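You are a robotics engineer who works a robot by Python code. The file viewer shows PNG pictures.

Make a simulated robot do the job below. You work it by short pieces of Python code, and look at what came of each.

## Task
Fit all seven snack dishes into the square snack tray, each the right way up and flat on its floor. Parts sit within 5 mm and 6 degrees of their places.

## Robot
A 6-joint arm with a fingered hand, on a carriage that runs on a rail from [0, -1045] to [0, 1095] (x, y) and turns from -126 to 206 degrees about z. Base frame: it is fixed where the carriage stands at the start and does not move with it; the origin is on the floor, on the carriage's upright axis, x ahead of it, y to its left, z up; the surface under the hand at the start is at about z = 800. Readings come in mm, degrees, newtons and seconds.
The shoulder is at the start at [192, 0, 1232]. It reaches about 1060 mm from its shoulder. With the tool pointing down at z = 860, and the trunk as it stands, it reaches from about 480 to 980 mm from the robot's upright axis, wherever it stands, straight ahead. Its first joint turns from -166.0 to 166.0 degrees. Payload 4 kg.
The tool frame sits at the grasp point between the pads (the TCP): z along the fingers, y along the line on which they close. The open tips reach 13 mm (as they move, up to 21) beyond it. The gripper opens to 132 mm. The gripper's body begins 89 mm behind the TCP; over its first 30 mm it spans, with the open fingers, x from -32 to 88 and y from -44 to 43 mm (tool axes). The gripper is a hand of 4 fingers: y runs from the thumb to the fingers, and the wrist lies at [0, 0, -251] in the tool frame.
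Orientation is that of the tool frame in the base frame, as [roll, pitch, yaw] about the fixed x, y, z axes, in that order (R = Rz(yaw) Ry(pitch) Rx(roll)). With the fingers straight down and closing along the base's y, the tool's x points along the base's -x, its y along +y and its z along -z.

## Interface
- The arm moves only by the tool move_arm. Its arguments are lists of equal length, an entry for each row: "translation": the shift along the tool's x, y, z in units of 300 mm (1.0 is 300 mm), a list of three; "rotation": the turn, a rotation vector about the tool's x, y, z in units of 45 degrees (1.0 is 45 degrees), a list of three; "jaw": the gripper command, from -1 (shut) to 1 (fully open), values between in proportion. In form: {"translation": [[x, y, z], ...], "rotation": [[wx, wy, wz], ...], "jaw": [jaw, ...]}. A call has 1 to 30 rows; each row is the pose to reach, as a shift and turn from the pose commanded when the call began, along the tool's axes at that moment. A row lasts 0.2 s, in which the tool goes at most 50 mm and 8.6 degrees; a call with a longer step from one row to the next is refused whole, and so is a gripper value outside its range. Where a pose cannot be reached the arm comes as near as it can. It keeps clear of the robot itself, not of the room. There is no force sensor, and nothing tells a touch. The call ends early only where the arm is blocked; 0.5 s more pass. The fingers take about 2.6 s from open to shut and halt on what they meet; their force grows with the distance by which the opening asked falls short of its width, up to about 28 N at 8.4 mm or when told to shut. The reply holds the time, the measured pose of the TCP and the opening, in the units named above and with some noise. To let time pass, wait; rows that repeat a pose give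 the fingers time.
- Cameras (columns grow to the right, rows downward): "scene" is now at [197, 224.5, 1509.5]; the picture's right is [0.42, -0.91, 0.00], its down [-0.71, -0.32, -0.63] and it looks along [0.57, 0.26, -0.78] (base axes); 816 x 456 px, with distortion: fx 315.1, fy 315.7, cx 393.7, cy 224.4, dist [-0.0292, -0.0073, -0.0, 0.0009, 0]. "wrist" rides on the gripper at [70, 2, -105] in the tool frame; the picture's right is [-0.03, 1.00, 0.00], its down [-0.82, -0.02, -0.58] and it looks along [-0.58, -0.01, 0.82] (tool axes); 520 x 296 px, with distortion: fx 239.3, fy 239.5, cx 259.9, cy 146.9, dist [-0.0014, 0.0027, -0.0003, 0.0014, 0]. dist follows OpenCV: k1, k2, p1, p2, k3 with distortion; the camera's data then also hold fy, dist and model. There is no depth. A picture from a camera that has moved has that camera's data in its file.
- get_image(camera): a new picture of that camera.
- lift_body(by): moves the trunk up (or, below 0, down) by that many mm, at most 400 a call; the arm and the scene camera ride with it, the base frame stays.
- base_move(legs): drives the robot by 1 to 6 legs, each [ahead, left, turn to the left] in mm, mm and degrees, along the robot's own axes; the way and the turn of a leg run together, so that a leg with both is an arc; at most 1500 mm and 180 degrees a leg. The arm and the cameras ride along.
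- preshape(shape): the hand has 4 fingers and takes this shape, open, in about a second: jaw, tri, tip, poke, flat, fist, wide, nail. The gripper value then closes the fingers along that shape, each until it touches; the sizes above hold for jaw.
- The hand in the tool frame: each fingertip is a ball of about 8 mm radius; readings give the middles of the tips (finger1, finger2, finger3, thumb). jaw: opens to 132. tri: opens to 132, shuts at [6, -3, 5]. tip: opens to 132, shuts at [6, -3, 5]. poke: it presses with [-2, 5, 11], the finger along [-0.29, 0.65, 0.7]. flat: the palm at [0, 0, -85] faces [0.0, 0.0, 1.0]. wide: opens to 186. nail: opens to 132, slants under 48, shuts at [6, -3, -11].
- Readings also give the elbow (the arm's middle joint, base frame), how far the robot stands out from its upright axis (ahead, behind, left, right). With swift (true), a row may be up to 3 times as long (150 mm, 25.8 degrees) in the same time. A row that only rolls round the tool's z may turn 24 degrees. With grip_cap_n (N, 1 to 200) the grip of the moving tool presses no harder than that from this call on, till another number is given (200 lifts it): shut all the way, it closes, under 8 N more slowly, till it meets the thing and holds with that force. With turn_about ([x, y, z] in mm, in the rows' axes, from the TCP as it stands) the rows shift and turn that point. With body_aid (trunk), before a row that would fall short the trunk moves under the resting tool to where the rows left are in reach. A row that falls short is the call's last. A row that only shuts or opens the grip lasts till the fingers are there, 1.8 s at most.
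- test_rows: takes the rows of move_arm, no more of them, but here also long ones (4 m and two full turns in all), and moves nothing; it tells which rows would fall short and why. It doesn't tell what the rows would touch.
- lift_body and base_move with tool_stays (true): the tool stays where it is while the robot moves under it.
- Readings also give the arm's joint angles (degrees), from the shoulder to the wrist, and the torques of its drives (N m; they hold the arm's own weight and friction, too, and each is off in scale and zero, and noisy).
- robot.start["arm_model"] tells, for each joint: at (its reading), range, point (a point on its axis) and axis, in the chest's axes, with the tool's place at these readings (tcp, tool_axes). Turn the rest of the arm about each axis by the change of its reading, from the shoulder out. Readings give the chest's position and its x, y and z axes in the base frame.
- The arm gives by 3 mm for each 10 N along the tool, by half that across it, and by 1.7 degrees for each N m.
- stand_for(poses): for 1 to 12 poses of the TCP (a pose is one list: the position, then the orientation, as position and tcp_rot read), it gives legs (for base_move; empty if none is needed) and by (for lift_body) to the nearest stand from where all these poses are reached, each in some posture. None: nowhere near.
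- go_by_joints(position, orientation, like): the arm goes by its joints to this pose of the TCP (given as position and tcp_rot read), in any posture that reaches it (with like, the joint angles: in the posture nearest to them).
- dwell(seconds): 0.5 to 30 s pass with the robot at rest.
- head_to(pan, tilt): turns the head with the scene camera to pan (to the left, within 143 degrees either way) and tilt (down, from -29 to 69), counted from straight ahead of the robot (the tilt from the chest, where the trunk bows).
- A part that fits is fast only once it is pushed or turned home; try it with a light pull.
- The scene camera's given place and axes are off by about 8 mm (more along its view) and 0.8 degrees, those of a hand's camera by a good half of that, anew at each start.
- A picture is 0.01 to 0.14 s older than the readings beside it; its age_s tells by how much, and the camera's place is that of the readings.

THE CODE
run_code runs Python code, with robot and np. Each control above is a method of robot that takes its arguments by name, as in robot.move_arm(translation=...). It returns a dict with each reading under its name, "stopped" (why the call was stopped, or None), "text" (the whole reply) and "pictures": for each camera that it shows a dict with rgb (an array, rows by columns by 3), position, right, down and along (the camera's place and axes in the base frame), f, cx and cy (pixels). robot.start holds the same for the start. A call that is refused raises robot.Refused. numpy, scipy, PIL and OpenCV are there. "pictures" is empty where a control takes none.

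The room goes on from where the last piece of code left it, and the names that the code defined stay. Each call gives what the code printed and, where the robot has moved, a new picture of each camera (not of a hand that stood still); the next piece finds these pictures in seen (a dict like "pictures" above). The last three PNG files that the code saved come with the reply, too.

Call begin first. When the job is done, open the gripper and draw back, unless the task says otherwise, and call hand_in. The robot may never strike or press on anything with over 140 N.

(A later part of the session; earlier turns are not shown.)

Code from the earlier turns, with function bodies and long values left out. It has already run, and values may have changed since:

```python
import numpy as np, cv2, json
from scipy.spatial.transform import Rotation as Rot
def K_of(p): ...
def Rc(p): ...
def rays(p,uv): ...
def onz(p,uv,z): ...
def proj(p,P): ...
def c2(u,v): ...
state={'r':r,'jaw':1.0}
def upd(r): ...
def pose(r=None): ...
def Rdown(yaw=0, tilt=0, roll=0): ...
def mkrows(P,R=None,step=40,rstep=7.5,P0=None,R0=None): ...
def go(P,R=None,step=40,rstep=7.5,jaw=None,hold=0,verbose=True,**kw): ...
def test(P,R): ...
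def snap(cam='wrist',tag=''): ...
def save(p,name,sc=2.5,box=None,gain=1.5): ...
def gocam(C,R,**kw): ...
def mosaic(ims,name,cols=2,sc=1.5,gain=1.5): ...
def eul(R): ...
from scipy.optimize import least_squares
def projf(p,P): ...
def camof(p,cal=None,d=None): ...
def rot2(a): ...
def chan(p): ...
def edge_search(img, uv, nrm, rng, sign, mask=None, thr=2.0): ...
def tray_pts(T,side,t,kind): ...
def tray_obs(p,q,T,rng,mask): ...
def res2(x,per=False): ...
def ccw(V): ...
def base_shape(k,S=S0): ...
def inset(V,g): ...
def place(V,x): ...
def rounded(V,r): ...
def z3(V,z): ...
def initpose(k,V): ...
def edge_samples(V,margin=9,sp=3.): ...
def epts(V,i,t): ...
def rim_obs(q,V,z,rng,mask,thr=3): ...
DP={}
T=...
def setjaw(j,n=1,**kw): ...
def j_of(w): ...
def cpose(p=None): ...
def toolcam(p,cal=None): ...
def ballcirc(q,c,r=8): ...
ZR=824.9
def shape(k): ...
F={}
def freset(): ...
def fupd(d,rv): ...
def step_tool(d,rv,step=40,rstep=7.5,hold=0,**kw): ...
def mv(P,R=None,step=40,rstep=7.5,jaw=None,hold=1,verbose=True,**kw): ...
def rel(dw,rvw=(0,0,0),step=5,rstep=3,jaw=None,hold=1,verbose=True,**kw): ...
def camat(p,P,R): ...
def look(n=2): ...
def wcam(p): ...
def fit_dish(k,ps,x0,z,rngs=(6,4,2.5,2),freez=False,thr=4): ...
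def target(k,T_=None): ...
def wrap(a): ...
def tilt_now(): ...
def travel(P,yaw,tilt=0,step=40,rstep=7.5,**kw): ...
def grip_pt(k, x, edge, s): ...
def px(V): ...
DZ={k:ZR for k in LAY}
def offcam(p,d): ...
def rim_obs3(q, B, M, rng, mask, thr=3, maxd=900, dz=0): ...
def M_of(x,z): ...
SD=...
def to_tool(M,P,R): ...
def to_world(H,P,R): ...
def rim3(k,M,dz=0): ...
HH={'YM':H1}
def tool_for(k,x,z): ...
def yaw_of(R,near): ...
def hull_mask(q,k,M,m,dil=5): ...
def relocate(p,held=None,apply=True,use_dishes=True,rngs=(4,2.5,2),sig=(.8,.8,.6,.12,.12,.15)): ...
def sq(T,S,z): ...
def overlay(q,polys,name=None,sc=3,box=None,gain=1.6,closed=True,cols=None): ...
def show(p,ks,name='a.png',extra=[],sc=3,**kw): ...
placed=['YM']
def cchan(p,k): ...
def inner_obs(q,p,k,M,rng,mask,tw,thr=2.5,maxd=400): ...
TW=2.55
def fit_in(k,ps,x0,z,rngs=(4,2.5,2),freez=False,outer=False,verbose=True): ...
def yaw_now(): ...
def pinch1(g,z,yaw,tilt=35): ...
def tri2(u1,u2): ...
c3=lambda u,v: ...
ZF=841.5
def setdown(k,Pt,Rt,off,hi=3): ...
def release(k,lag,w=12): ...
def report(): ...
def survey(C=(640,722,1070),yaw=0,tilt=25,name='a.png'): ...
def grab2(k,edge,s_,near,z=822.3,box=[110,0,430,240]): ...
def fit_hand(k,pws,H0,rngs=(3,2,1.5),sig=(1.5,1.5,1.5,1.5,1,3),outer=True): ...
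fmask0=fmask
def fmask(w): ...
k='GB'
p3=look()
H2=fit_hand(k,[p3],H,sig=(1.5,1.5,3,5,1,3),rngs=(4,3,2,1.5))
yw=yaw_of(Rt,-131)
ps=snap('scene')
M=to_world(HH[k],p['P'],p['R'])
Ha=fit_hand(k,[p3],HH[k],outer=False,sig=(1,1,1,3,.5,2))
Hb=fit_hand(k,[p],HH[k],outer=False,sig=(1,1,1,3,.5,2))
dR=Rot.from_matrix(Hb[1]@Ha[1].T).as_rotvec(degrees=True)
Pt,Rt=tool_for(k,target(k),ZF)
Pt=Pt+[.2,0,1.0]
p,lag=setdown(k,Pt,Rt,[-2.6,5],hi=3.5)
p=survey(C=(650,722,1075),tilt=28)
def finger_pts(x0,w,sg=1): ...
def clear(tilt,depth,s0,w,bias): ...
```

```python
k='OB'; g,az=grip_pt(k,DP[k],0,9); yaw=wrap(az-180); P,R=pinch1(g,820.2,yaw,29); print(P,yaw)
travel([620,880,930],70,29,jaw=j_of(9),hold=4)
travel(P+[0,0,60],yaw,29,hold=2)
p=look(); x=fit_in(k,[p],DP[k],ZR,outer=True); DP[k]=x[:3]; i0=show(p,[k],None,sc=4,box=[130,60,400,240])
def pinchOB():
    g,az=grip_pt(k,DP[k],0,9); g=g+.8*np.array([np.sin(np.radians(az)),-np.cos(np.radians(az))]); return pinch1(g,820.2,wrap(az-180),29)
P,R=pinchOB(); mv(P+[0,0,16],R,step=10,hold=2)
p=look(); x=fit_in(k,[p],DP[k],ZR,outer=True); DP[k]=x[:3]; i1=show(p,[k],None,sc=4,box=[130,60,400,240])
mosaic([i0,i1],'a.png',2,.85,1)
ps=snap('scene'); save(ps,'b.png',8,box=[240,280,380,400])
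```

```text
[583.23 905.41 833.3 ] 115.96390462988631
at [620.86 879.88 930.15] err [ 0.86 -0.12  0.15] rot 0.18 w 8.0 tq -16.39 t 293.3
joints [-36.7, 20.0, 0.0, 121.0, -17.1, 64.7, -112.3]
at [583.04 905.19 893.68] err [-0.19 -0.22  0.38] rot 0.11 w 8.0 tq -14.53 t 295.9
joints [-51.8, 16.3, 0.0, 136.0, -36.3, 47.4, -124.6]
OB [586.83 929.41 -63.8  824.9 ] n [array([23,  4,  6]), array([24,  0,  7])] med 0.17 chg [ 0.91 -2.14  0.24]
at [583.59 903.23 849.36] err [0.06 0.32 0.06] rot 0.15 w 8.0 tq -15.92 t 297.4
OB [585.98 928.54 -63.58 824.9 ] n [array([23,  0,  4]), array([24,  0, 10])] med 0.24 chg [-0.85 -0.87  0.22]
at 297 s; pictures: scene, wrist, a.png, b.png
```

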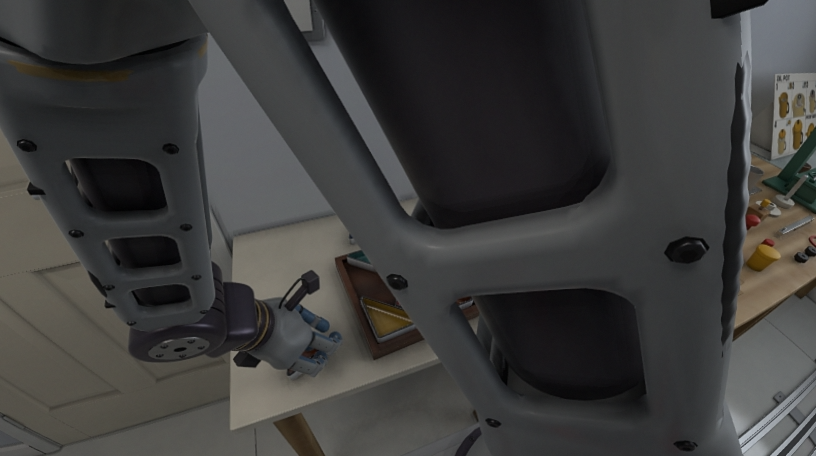

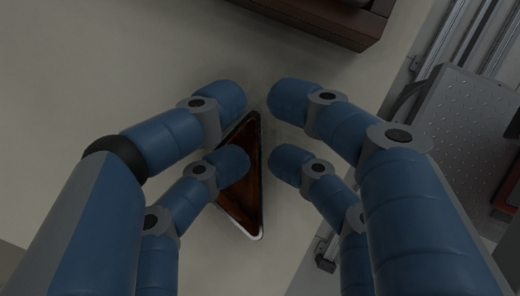

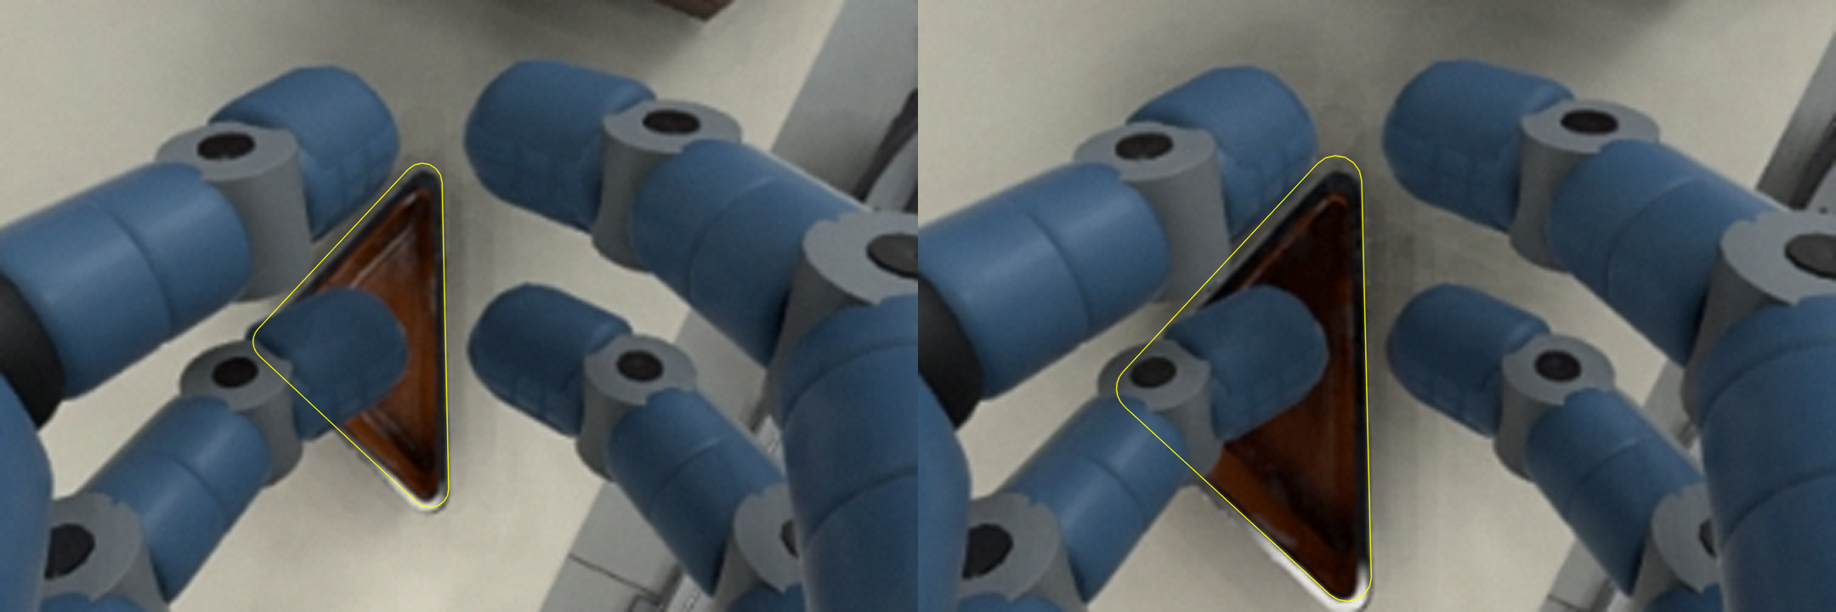

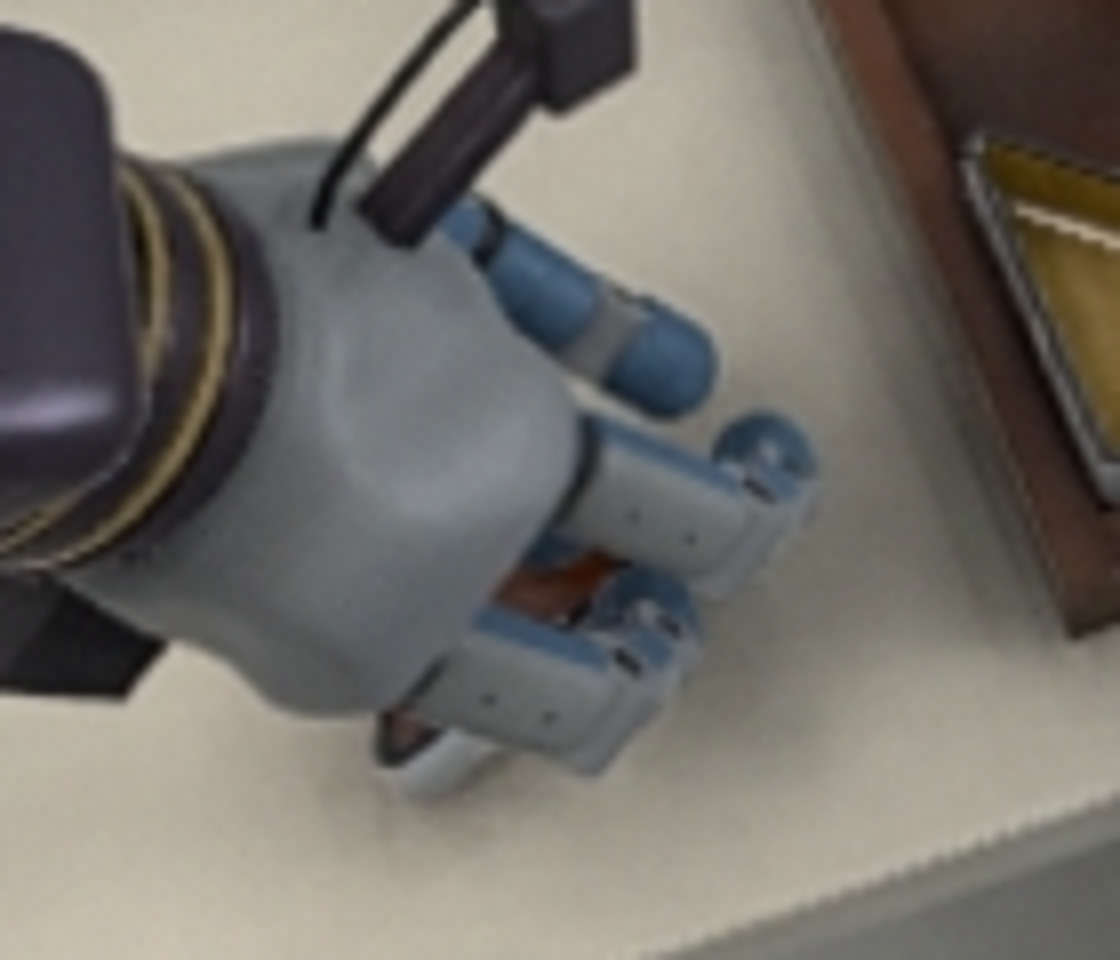

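```python
def fmask(w):
    if w>40: return fmask0(w)
    m=np.zeros((296,520),np.uint8)
    Lp=np.array([(0,310),(18,275),(58,205),(94,152),(108,136),(132,132),(186,104),(204,94),(218,83),(236,79),(250,85),(255,105),(248,122),(232,132),(231,146),(243,143),(253,148),(256,168),(246,184),(226,191),(212,204),(188,238),(187,310)],float)
    Rp=np.array([(510,310),(426,160),(420,137),(405,123),(368,119),(335,98),(312,86),(284,77),(268,80),(259,92),(260,112),(272,121),(298,129),(298,145),(280,141),(266,146),(260,168),(272,182),(293,191),(303,203),(332,237),(332,310)],float)
    for Pg,sg in ((Lp,-1),(Rp,1)):
        for kk in (.8,1.25):
            Q=Pg.copy(); Q[:,0]+=sg*max(0,w-1)*kk; cv2.fillPoly(m,[Q.round().astype(np.int32)],1)
    return cv2.dilate(m,np.ones((5,5),np.uint8))
p['mask']=fmask(8)
x=fit_in(k,[p],DP[k],ZR,rngs=(5,4,2.5,2)); DP[k]=x[:3]; i0=show(p,[k],None,sc=4,box=[130,70,400,260])
P,R=pinchOB(); mv(P+[0,0,5],R,step=4,hold=1)
p=look(); x=fit_in(k,[p],DP[k],ZR); DP[k]=x[:3]
P,R=pinchOB(); mv(P,R,step=2.5,hold=2)
p0=look(); x=fit_in(k,[p0],DP[k],ZR); DP[k]=x[:3]; i1=show(p0,[k],None,sc=4,box=[130,70,400,260]); print(state['r']['fingertips'])
mosaic([i0,i1],'a.png',2,.85,1.3)
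```

```text
OB [584.78 930.54 -64.11 824.9 ] n [array([23,  3,  9])] med 0.18 chg [-1.2   2.   -0.53]
at [581.32 903.85 838.23] err [-0.01 -0.21 -0.07] rot 0.10 w 8.1 tq -15.5 t 298.7
OB [585.13 930.96 -64.55 824.9 ] n [array([23,  0,  8])] med 0.12 chg [ 0.34  0.42 -0.44]
at [581.12 904.51 833.31] err [-0.35  0.    0.01] rot 0.06 w 8.1 tq -16.15 t 299.6
OB [585.54 930.46 -64.22 824.9 ] n [array([22,  0,  8])] med 0.21 chg [ 0.41 -0.5   0.33]
[[17.6, 12.0, 6.6], [-17.4, 13.1, 4.6], [-17.8, -12.0, 4.9], [18.0, -11.8, 6.1]]
at 300 s; pictures: scene, wrist, a.png
```

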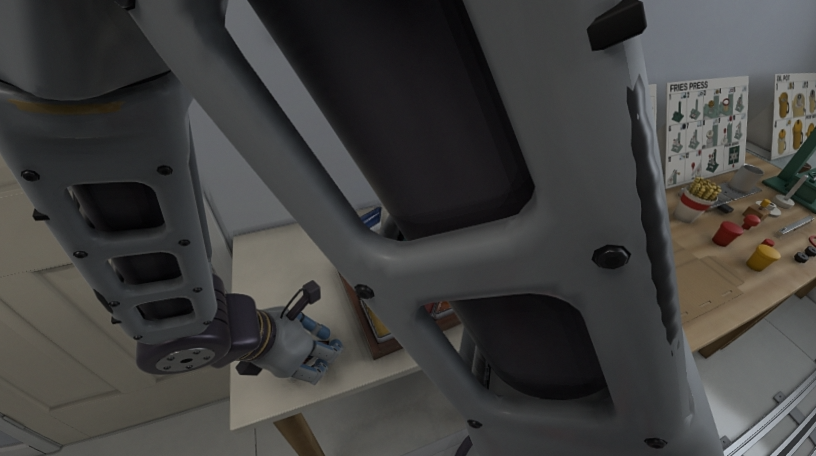

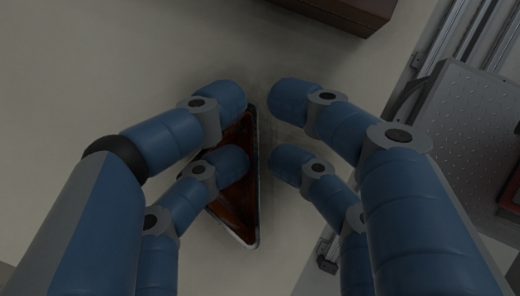

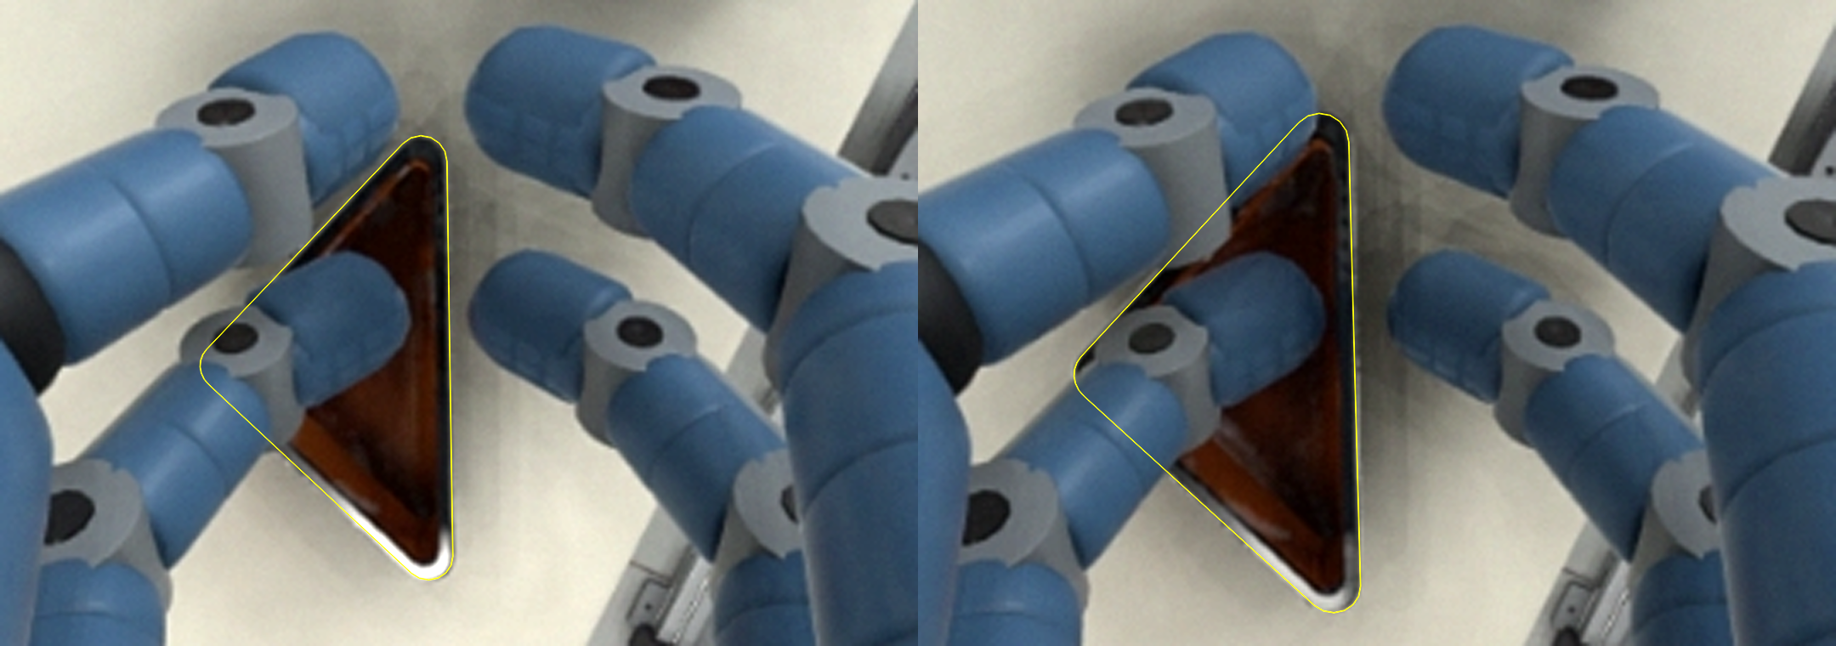

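```python
bx=[130,70,400,260]
setjaw(-1,2)
p1=look(); x=fit_in(k,[p1],DP[k],ZR,rngs=(6,4,2.5,2)); DP[k]=x[:3]; i0=show(p1,[k],None,sc=4,box=bx)
HH[k]=to_tool(M_of(DP[k],ZR),p1['P'],p1['R'])
rel([0,0,15],step=5,hold=4)
p2=look(); i1=overlay(toolcam(p2),[rim3(k,HH[k])],sc=4,box=bx)
H=fit_hand(k,[p2],HH[k],outer=False,sig=(1,1,1,2,2,3))
mosaic([i0,i1],'a.png',2,.85,1.3)
```

```text
jaw -1 w 0.0 [[17.8, 4.9, 4.0], [-18.3, 7.6, 3.9], [-18.4, -6.7, 4.4], [19.0, -3.9, 4.5]] 
OB [583.64 930.2  -65.88 824.9 ] n [array([19,  0,  7])] med 0.31 chg [-1.9  -0.26 -1.66]
at [581.21 904.63 848.32] inn [0.45 0.57 0.06] w 0.0 tq -15.08 -4.77
in hand change [-0.05  0.24 -0.06  0.33  0.39  0.74] sd [0.89 0.17 0.68 1.85 1.84 1.14] n [array([19,  0,  9])] med 0.22
at 303 s; pictures: scene, wrist, a.png
```

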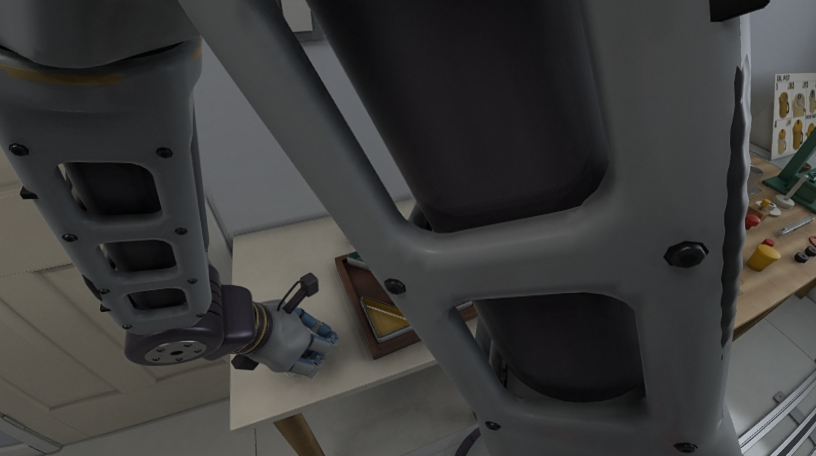

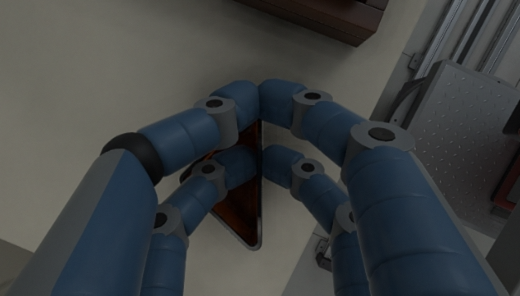

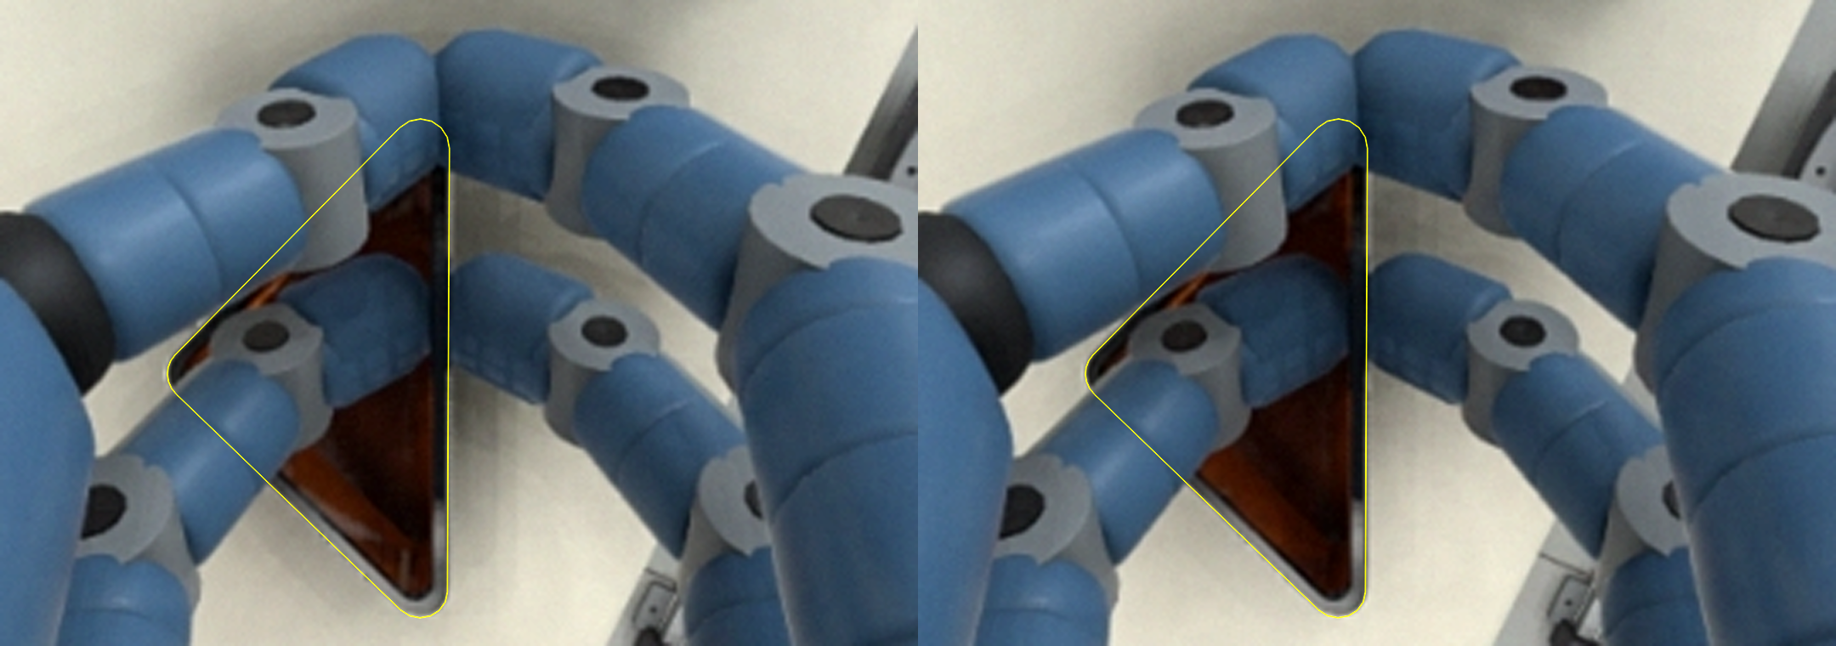

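```python
HH[k]=fit_hand(k,[p1,p2],HH[k],outer=False,sig=(.7,1,.7,.7,.7,3))
Pt,Rt=tool_for(k,target(k)+[.2,-1.0,0],ZF); yw=yaw_of(Rt,4); print(Pt,yw)
rel([0,0,55],step=12)
travel([630,850,905],65,29,step=20,rstep=6)
travel([Pt[0],Pt[1]+5,905],yw,29,step=20,rstep=6)
mv(Pt+[-.3,5,30],Rt,step=10,hold=2)
p=look(); relocate(p,k,use_dishes=False); fit_hand(k,[p],HH[k],outer=False,sig=(1,1,1,2,2,3))
show(p,placed,extra=[rim3(k,to_world(HH[k],p['P'],p['R']))]);
ps=snap('scene'); M=to_world(HH[k],p['P'],p['R'])
overlay(offcam(ps,SD),[rim3(k,M),rim3(k,M,-22),sq(T,T[3],T[5])],'b.png',sc=10,box=[335,230,455,330],gain=2);
```

```text
in hand change [-0.    0.13 -0.    0.07  0.07  0.34] sd [0.61 0.12 0.44 0.69 0.69 0.54] n [array([18,  0,  7]), array([19,  0,  9])] med 0.25
[641.32 765.16 849.93] 5.711331948802837
at [580.94 904.85 903.12] inn [-1.    0.81 -0.74] w 0.0 tq -13.25 -5.4
at [630.46 849.81 905.15] err [ 0.46 -0.19  0.15] rot 0.12 w 0.0 tq -17.69 t 307.1
joints [-31.8, 22.5, 0.0, 122.2, -17.5, 61.4, -111.2]
at [641.2  770.02 905.48] err [-0.12 -0.14  0.48] rot 0.13 w 0.0 tq -17.8 t 310.0
joints [-7.0, 23.9, 0.0, 119.6, 0.9, 65.6, -89.2]
at [641.2  770.67 880.14] err [0.17 0.51 0.2 ] rot 0.12 w 0.0 tq -18.01 t 311.2
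reloc [-0.02  0.39  0.25 -0.01  0.    0.03] sd [0.8  0.25 0.32] [('1o', 17), ('1i', 14), ('3o', 4)] med 0.07
in hand change [-0.13 -0.02 -0.23  0.29 -0.02 -0.11] sd [0.92 0.18 0.69 1.81 1.78 1.14] n [array([16,  0,  9])] med 0.13
at 311 s; pictures: scene, wrist, a.png, b.png
```

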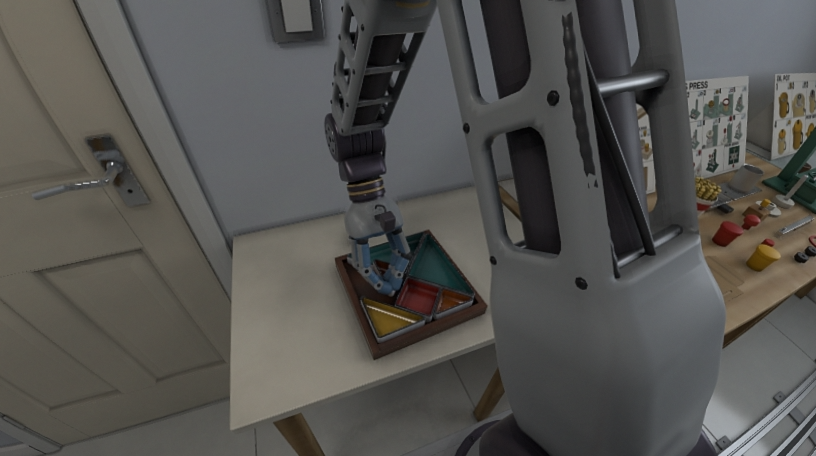

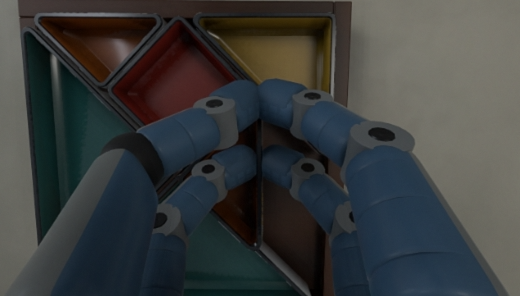

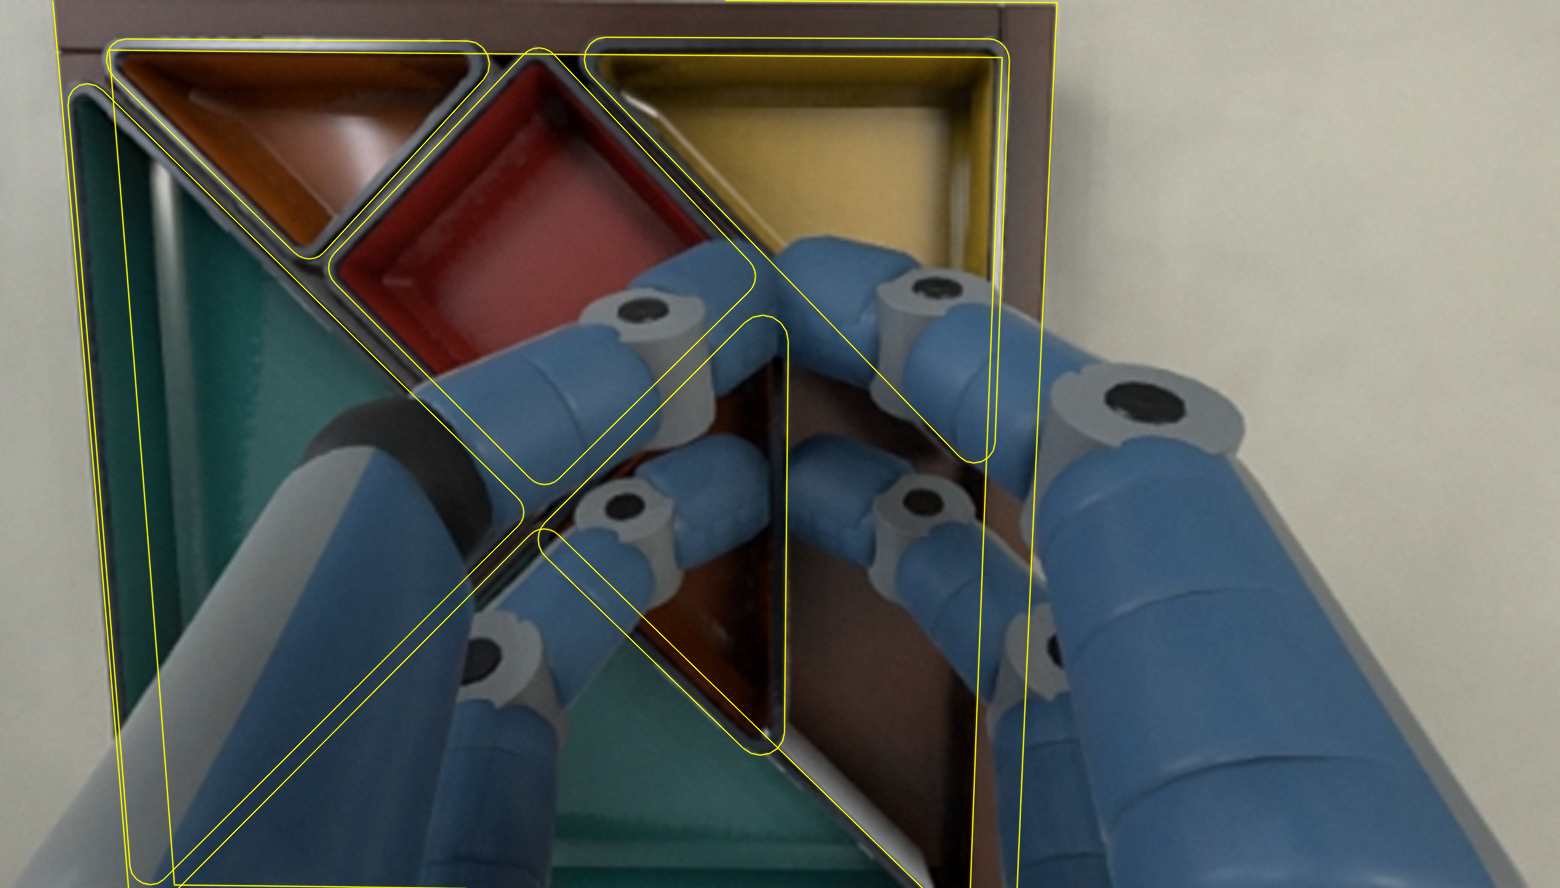

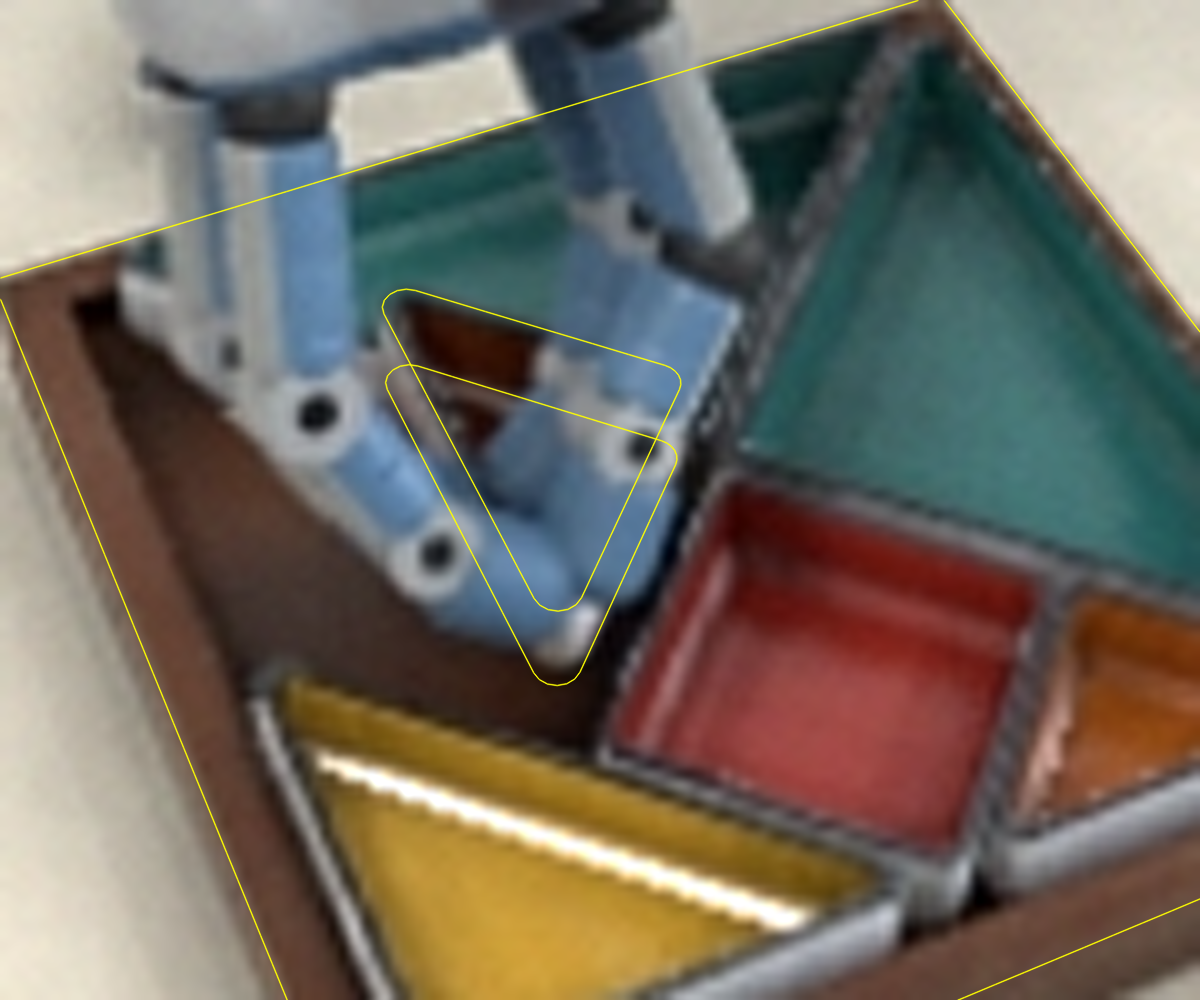

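```python
def relocate(p,held=None,apply=True,use_dishes=True,rngs=(4,2.5,2),sig=(.8,.8,.6,.12,.12,.15),dishes=True):
    d=np.zeros(6)
    def PR(d): return p['P']+d[:3],Rot.from_rotvec(np.radians(d[3:])).as_matrix()@p['R']
    m0=p['mask'].copy()
    if held: m0=hull_mask(toolcam(p),held,HH[held],m0,7)
    for rng in rngs:
        q=camat(p,*PR(d)); m=m0.copy()
        for k in placed: m=hull_mask(q,k,M_of(DP[k],DZ[k]),m)
        ot=[]; t=np.linspace(-.93,.93,60)
        for side in range(4):
            P,n,e=tray_pts(T,side,t,'o'); dist=(q['position'][:2]-P[0,:2])@n
            for kind in (['o'] if dist<-3 else [])+(['i'] if dist<-25 else []):
                P,n,e=tray_pts(T,side,t,kind); gd=(P-q['position'])@q['along']>30
                if gd.sum()<4: continue
                P=P[gd]; uv=projf(q,P); tg=projf(q,P+np.r_[e,0])-uv; tg/=np.linalg.norm(tg,axis=1)[:,None]
                nr=np.c_[-tg[:,1],tg[:,0]]; nr*=np.sign(((projf(q,P+np.r_[n,0])-uv)*nr).sum(1))[:,None]
                o,ok=edge_search(chan(p),uv,nr,rng,1,m,thr=5 if kind=='o' else 3)
                if ok.sum()>2: ot.append((P[ok],o[ok],nr[ok],1 if kind=='o' else .6,f'{side}{kind}'))
        if held and dishes:
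            for k in placed:
                M=M_of(DP[k],DZ[k]); ob=inner_obs(q,p,k,M,rng,m0,TW,maxd=220)
                if ob: ot.append((ob[0]@M[1].T+M[0],ob[1],ob[2],.3 if k[0]=='G' else .5,k))
        def rs(d):
            q=camat(p,*PR(d)); return np.concatenate([d/np.array(sig)]+[((projf(q,P)-o)*nr).sum(1)/.8*w for P,o,nr,w,_ in ot])
        f=least_squares(rs,d,loss='soft_l1',f_scale=.7); d=f.x
    print('reloc',d,'sd',np.sqrt(np.diag(np.linalg.inv(f.jac.T@f.jac)))[:3],[(o[4],len(o[0])) for o in ot],'med %.2f'%(np.median(np.abs(f.fun))*.8))
    if apply:
        p['P'],p['R']=PR(d); F['P'],F['R']=p['P'].copy(),p['R'].copy(); F['v']=.03; F['vr']=.002
    return d
relocate(p,k)
mv(Pt+[-.3,5,15],Rt,step=5); p=look(); relocate(p,k)
p,lag=setdown(k,Pt,Rt,[-.3,5],hi=3.5)
fit_hand(k,[p],HH[k],outer=False,sig=(1,1,1,2,2,3))
show(p,placed,extra=[rim3(k,to_world(HH[k],p['P'],p['R']))]);
```

```text
reloc [-0.35  0.69 -0.88 -0.29  0.03  0.  ] sd [0.17 0.26 0.26] [('1o', 17), ('1i', 15), ('3o', 4), ('YM', 52), ('OA', 53), ('RS', 39), ('GA', 39), ('GB', 12)] med 0.10
at [641.31 768.33 865.71] err [ 0.29 -1.83  0.77] rot 0.09 w 0.0 tq -19.24 t 312.2
reloc [ 0.15  0.79 -0.73 -0.   -0.31  0.02] sd [0.22 0.17 0.22] [('1o', 18), ('YM', 52), ('OA', 51), ('RS', 42), ('GA', 66), ('GB', 10)] med 0.11
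at [640.99 770.08 853.53] err [-0.03 -0.08  0.1 ] rot 0.08 w 0.0 tq -18.57 t 313.2
reloc [-1.07  0.78 -0.73  0.04 -0.03  0.  ] sd [0.19 0.16 0.19] [('1o', 17), ('YM', 32), ('OA', 27), ('RS', 42), ('GA', 20), ('GB', 17)] med 0.17
at [641.44 765.09 851.89] err [ 0.12 -0.07  0.15] rot 0.04 w 0.0 tq -19.1 t 314.2
reloc [ 0.86 -0.34 -0.08 -0.05 -0.06  0.02] sd [0.19 0.16 0.17] [('1o', 18), ('YM', 31), ('OA', 27), ('RS', 41), ('GA', 37), ('GB', 18)] med 0.16
xy err [-0.98  0.41]
reloc [-0.27 -0.05 -0.16 -0.02 -0.03 -0.01] sd [0.18 0.14 0.16] [('1o', 17), ('YM', 30), ('OA', 28), ('RS', 43), ('GA', 36), ('GB', 19)] med 0.17
at [641.36 764.88 850.8 ] inn [ 0.29 -0.97  0.55] w 0.0 tq -19.64 -5.27
reloc [-0.13  0.13 -0.25 -0.01 -0.03 -0.01] sd [0.18 0.14 0.16] [('1o', 17), ('YM', 30), ('OA', 28), ('RS', 41), ('GA', 30), ('GB', 19)] med 0.16
   P-Pt [-0.09 -0.15  0.62] lag -0.19
at [641.26 764.93 849.67] inn [ 0.26 -0.82  1.2 ] w 0.0 tq -19.16 -5.0
reloc [-0.06  0.11 -0.06 -0.01 -0.03  0.  ] sd [0.18 0.14 0.16] [('1o', 17), ('YM', 31), ('OA', 27), ('RS', 41), ('GA', 27), ('GB', 18)] med 0.17
   P-Pt [-0.12 -0.13 -0.32] lag -0.13
at [641.32 765.   848.77] inn [ 1.1  -0.31  1.59] w 0.0 tq -19.01 -5.22
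reloc [-0.14  0.09  0.08 -0.01 -0.03  0.01] sd [0.18 0.14 0.16] [('1o', 17), ('YM', 30), ('OA', 27), ('RS', 41), ('GA', 24), ('GB', 18)] med 0.16
   P-Pt [-0.15 -0.07 -1.08] lag 0.11
at [641.29 765.01 848.08] inn [ 1.06 -0.69  2.2 ] w 0.0 tq -17.64 -5.21
reloc [-0.14 -0.41  0.62 -0.02 -0.04 -0.01] sd [0.18 0.14 0.17] [('1o', 17), ('YM', 29), ('OA', 26), ('RS', 41), ('GA', 26), ('GB', 17)] med 0.18
   P-Pt [-0.18 -0.55 -1.23] lag 0.95
in hand change [-0.4   0.28 -0.9   0.42 -0.45 -0.67] sd [1.16 0.18 0.89 1.83 1.96 1.17] n [array([16,  0, 10])] med 0.19
at 317 s; pictures: scene, wrist, a.png
```

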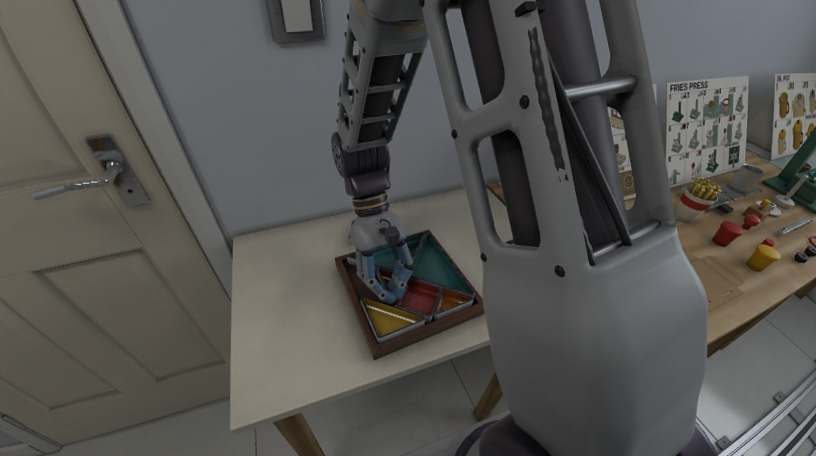

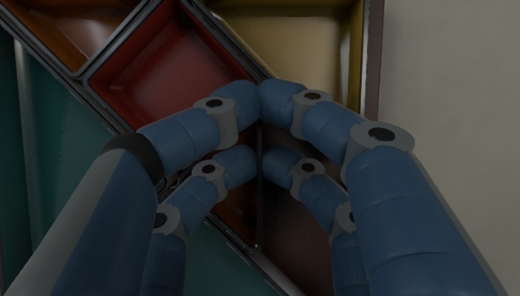

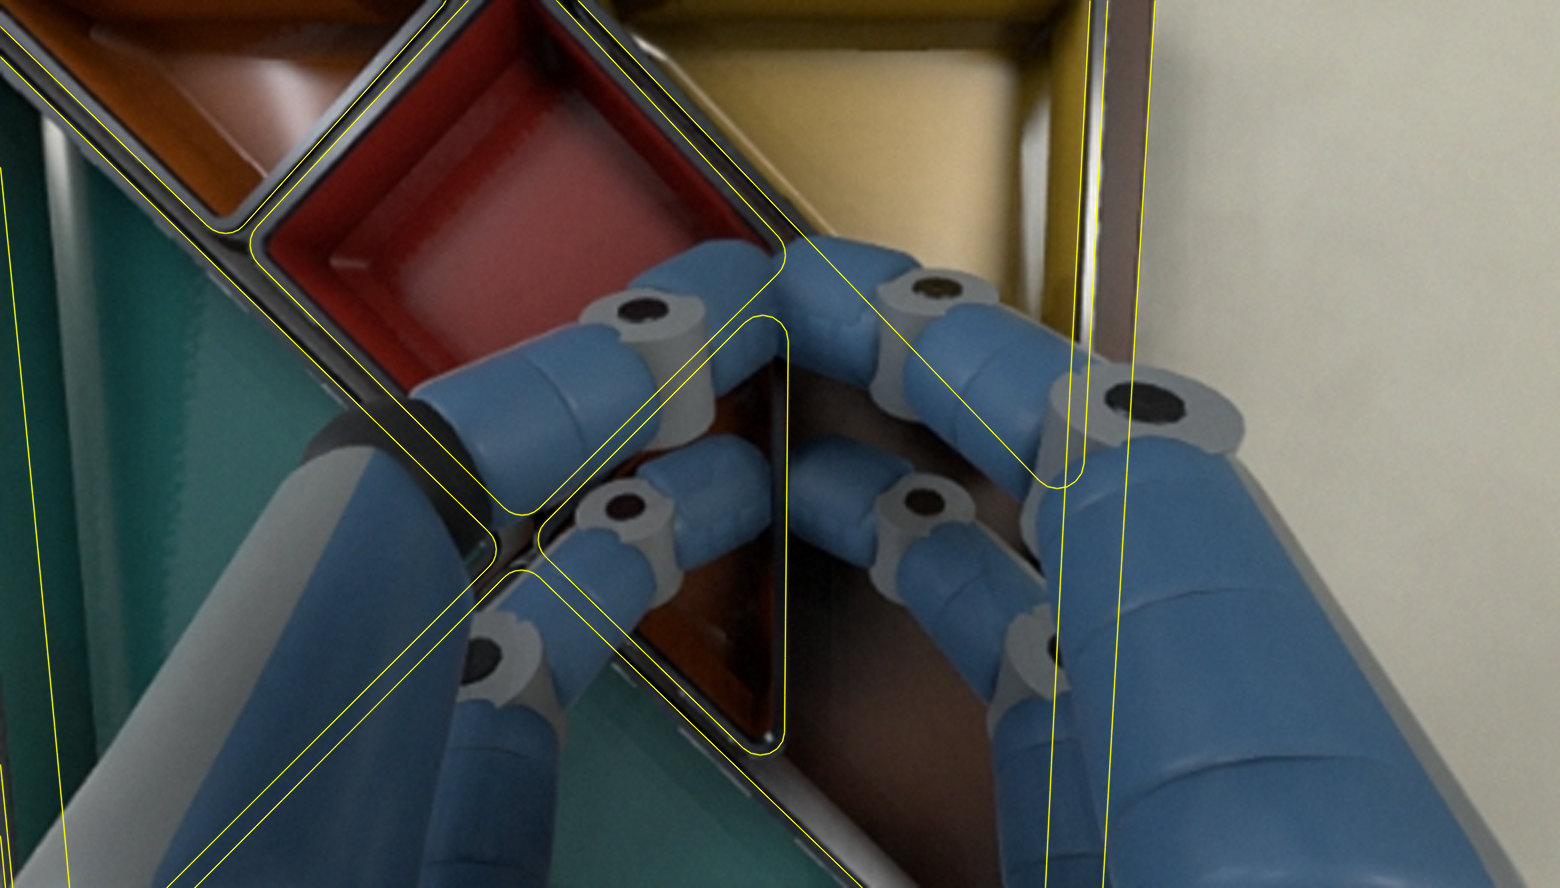

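```python
release(k,lag+.2,w=8)
p=survey(C=(660,760,1060),tilt=28)
def gaps(k,x):
    A=rounded(place(shape(k),x),4.5); A=np.vstack([np.linspace(A[i],A[(i+1)%len(A)],30) for i in range(len(A))]); out={}
    for j in placed:
        if j==k: continue
        Bq=rounded(place(shape(j),DP[j]),4.5).astype(np.float32)
        d=min(-cv2.pointPolygonTest(Bq,(float(a[0]),float(a[1])),True) for a in A)
        if d<8: out[j]=round(d,2)
    out['wall']=round(float(T[4]/2-np.abs((A-T[:2])@rot2(T[2])).max()),2)
    return out
print(gaps('BP',target('BP')))
```

```text
jaw -0.8787878787878788 w 7.7 [[17.9, 12.3, 5.0], [-18.1, 10.8, 5.0], [-18.1, -13.1, 6.4], [19.0, -11.9, 4.3]] 
at [641.33 764.5  899.54] inn [ 0.33  0.02 -0.16] w 7.5 tq -17.67 -5.92
at [670.26 757.05 941.08] err [-0.   -0.21 -0.01] rot 0.09 w 88.5 tq -17.32 t 322.1
joints [-3.7, 22.5, 0.0, 114.0, 1.9, 71.4, -87.6]
jaw 1 w 131.6 [[18.0, 73.7, 4.3], [-17.6, 73.7, 4.7], [-17.4, -74.1, 5.3], [18.5, -74.2, 4.6]] 
reloc [ 0.13 -0.02  0.31  0.03 -0.12  0.15] sd [0.42 0.31 0.19] [('0o', 58), ('1o', 59), ('1i', 33), ('2o', 27), ('3o', 15)] med 0.08
YM [594.33 784.13  49.18 841.5 ] n [array([30, 24, 24])] med 0.18 chg [-0.04 -0.21 -0.11]
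OA [587.36 665.6  -85.75 841.5 ] n [array([23, 15, 14])] med 0.16 chg [-0.11 -0.1  -0.12]
RS [ 615.89  718.34 -131.3   841.5 ] n [array([17, 17, 17, 17])] med 0.23 chg [ 0.05 -0.12  0.11]
GA [673.24 655.76   5.42 841.5 ] n [array([12, 36, 35])] med 0.25 chg [0.16 1.58 1.43]
GB [734.95 725.96  94.32 841.5 ] n [array([56, 35, 38])] med 0.37 chg [-0.1  -0.6   0.02]
OB [ 664.58  753.1  -175.25  841.5 ] n [array([23, 15, 15])] med 0.12 chg [-0.03 -0.63  0.56]
YM off place [-1.09  0.36  0.04]
OA off place [ 0.14 -0.37  0.1 ]
RS off place [-1.02 -0.01 -0.44]
GA off place [1.53 0.42 1.27]
GB off place [ 1.45 -0.84  0.17]
OB off place [ 0.12 -2.19  0.61]
{'YM': 3.73, 'GB': 4.06, 'OB': 4.48, 'wall': 2.56}
at 323 s; pictures: scene, wrist, a.png
```

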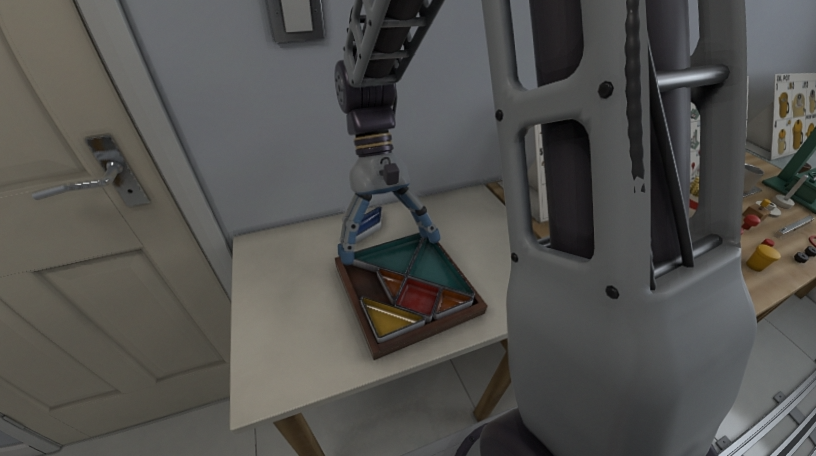

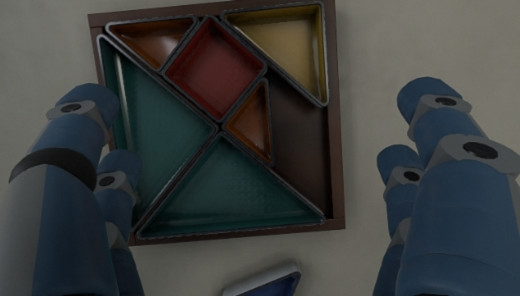

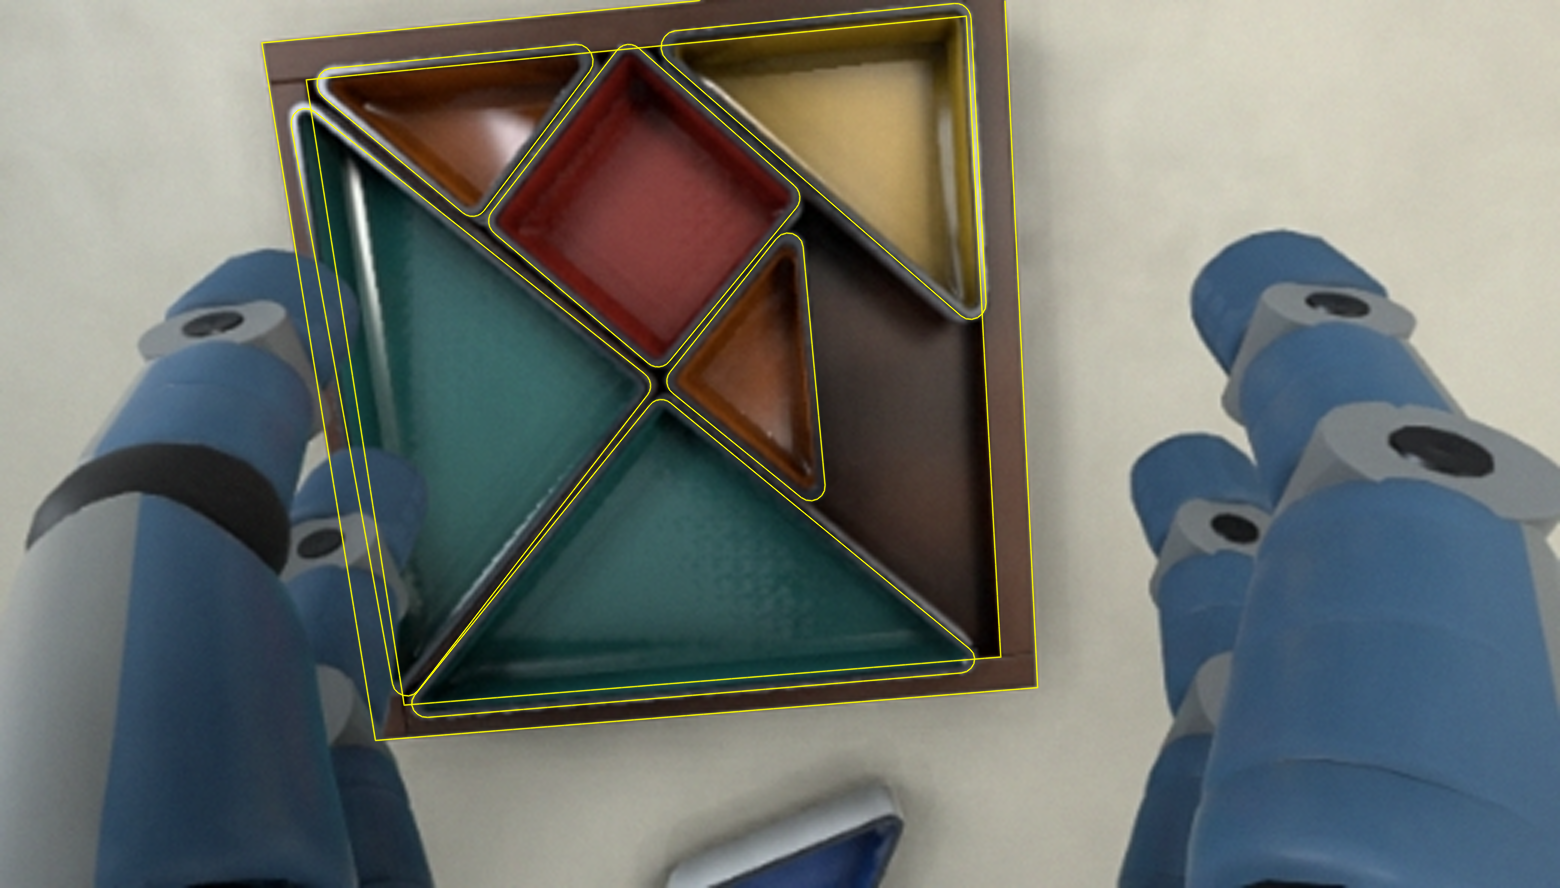

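```python
DP['GA']=np.array([673.07,654.18,3.99]); DP['GB']=np.array([735.0,726.4,94.3])
tgB=target('BP')+[.6,-.7,0]; print(gaps('BP',tgB))
k='BP'; g,az=grip_pt(k,DP[k],0,16.7); yaw=wrap(az); print(g,yaw)
travel([g[0]-20,g[1],930],yaw,0,jaw=j_of(12),hold=6); mv([*g,870],Rdown(yaw),step=15,hold=2)
p=look(); x=fit_in(k,[p],DP[k],ZR,outer=True); DP[k]=x[:3]; show(p,[k],'a.png');
```

```text
{'YM': 4.64, 'GB': 2.93, 'OB': 3.75, 'wall': 3.3}
[842.56 743.63] -66.86560020926757
at [822.29 743.93 929.38] err [-0.28  0.3  -0.62] rot 0.14 w 11.3 tq -20.01 t 328.3
joints [-2.2, 24.8, 0.0, 106.9, 0.0, 48.4, -20.9]
at [842.93 743.59 869.71] err [ 0.37 -0.04 -0.29] rot 0.11 w 11.3 tq -22.63 t 329.8
BP [865.13 745.74 -66.77 824.9 ] n [array([25,  2,  0, 13]), array([25,  2,  0, 14])] med 0.15 chg [-0.62 -0.17  0.1 ]
at 330 s; pictures: scene, wrist, a.png
```

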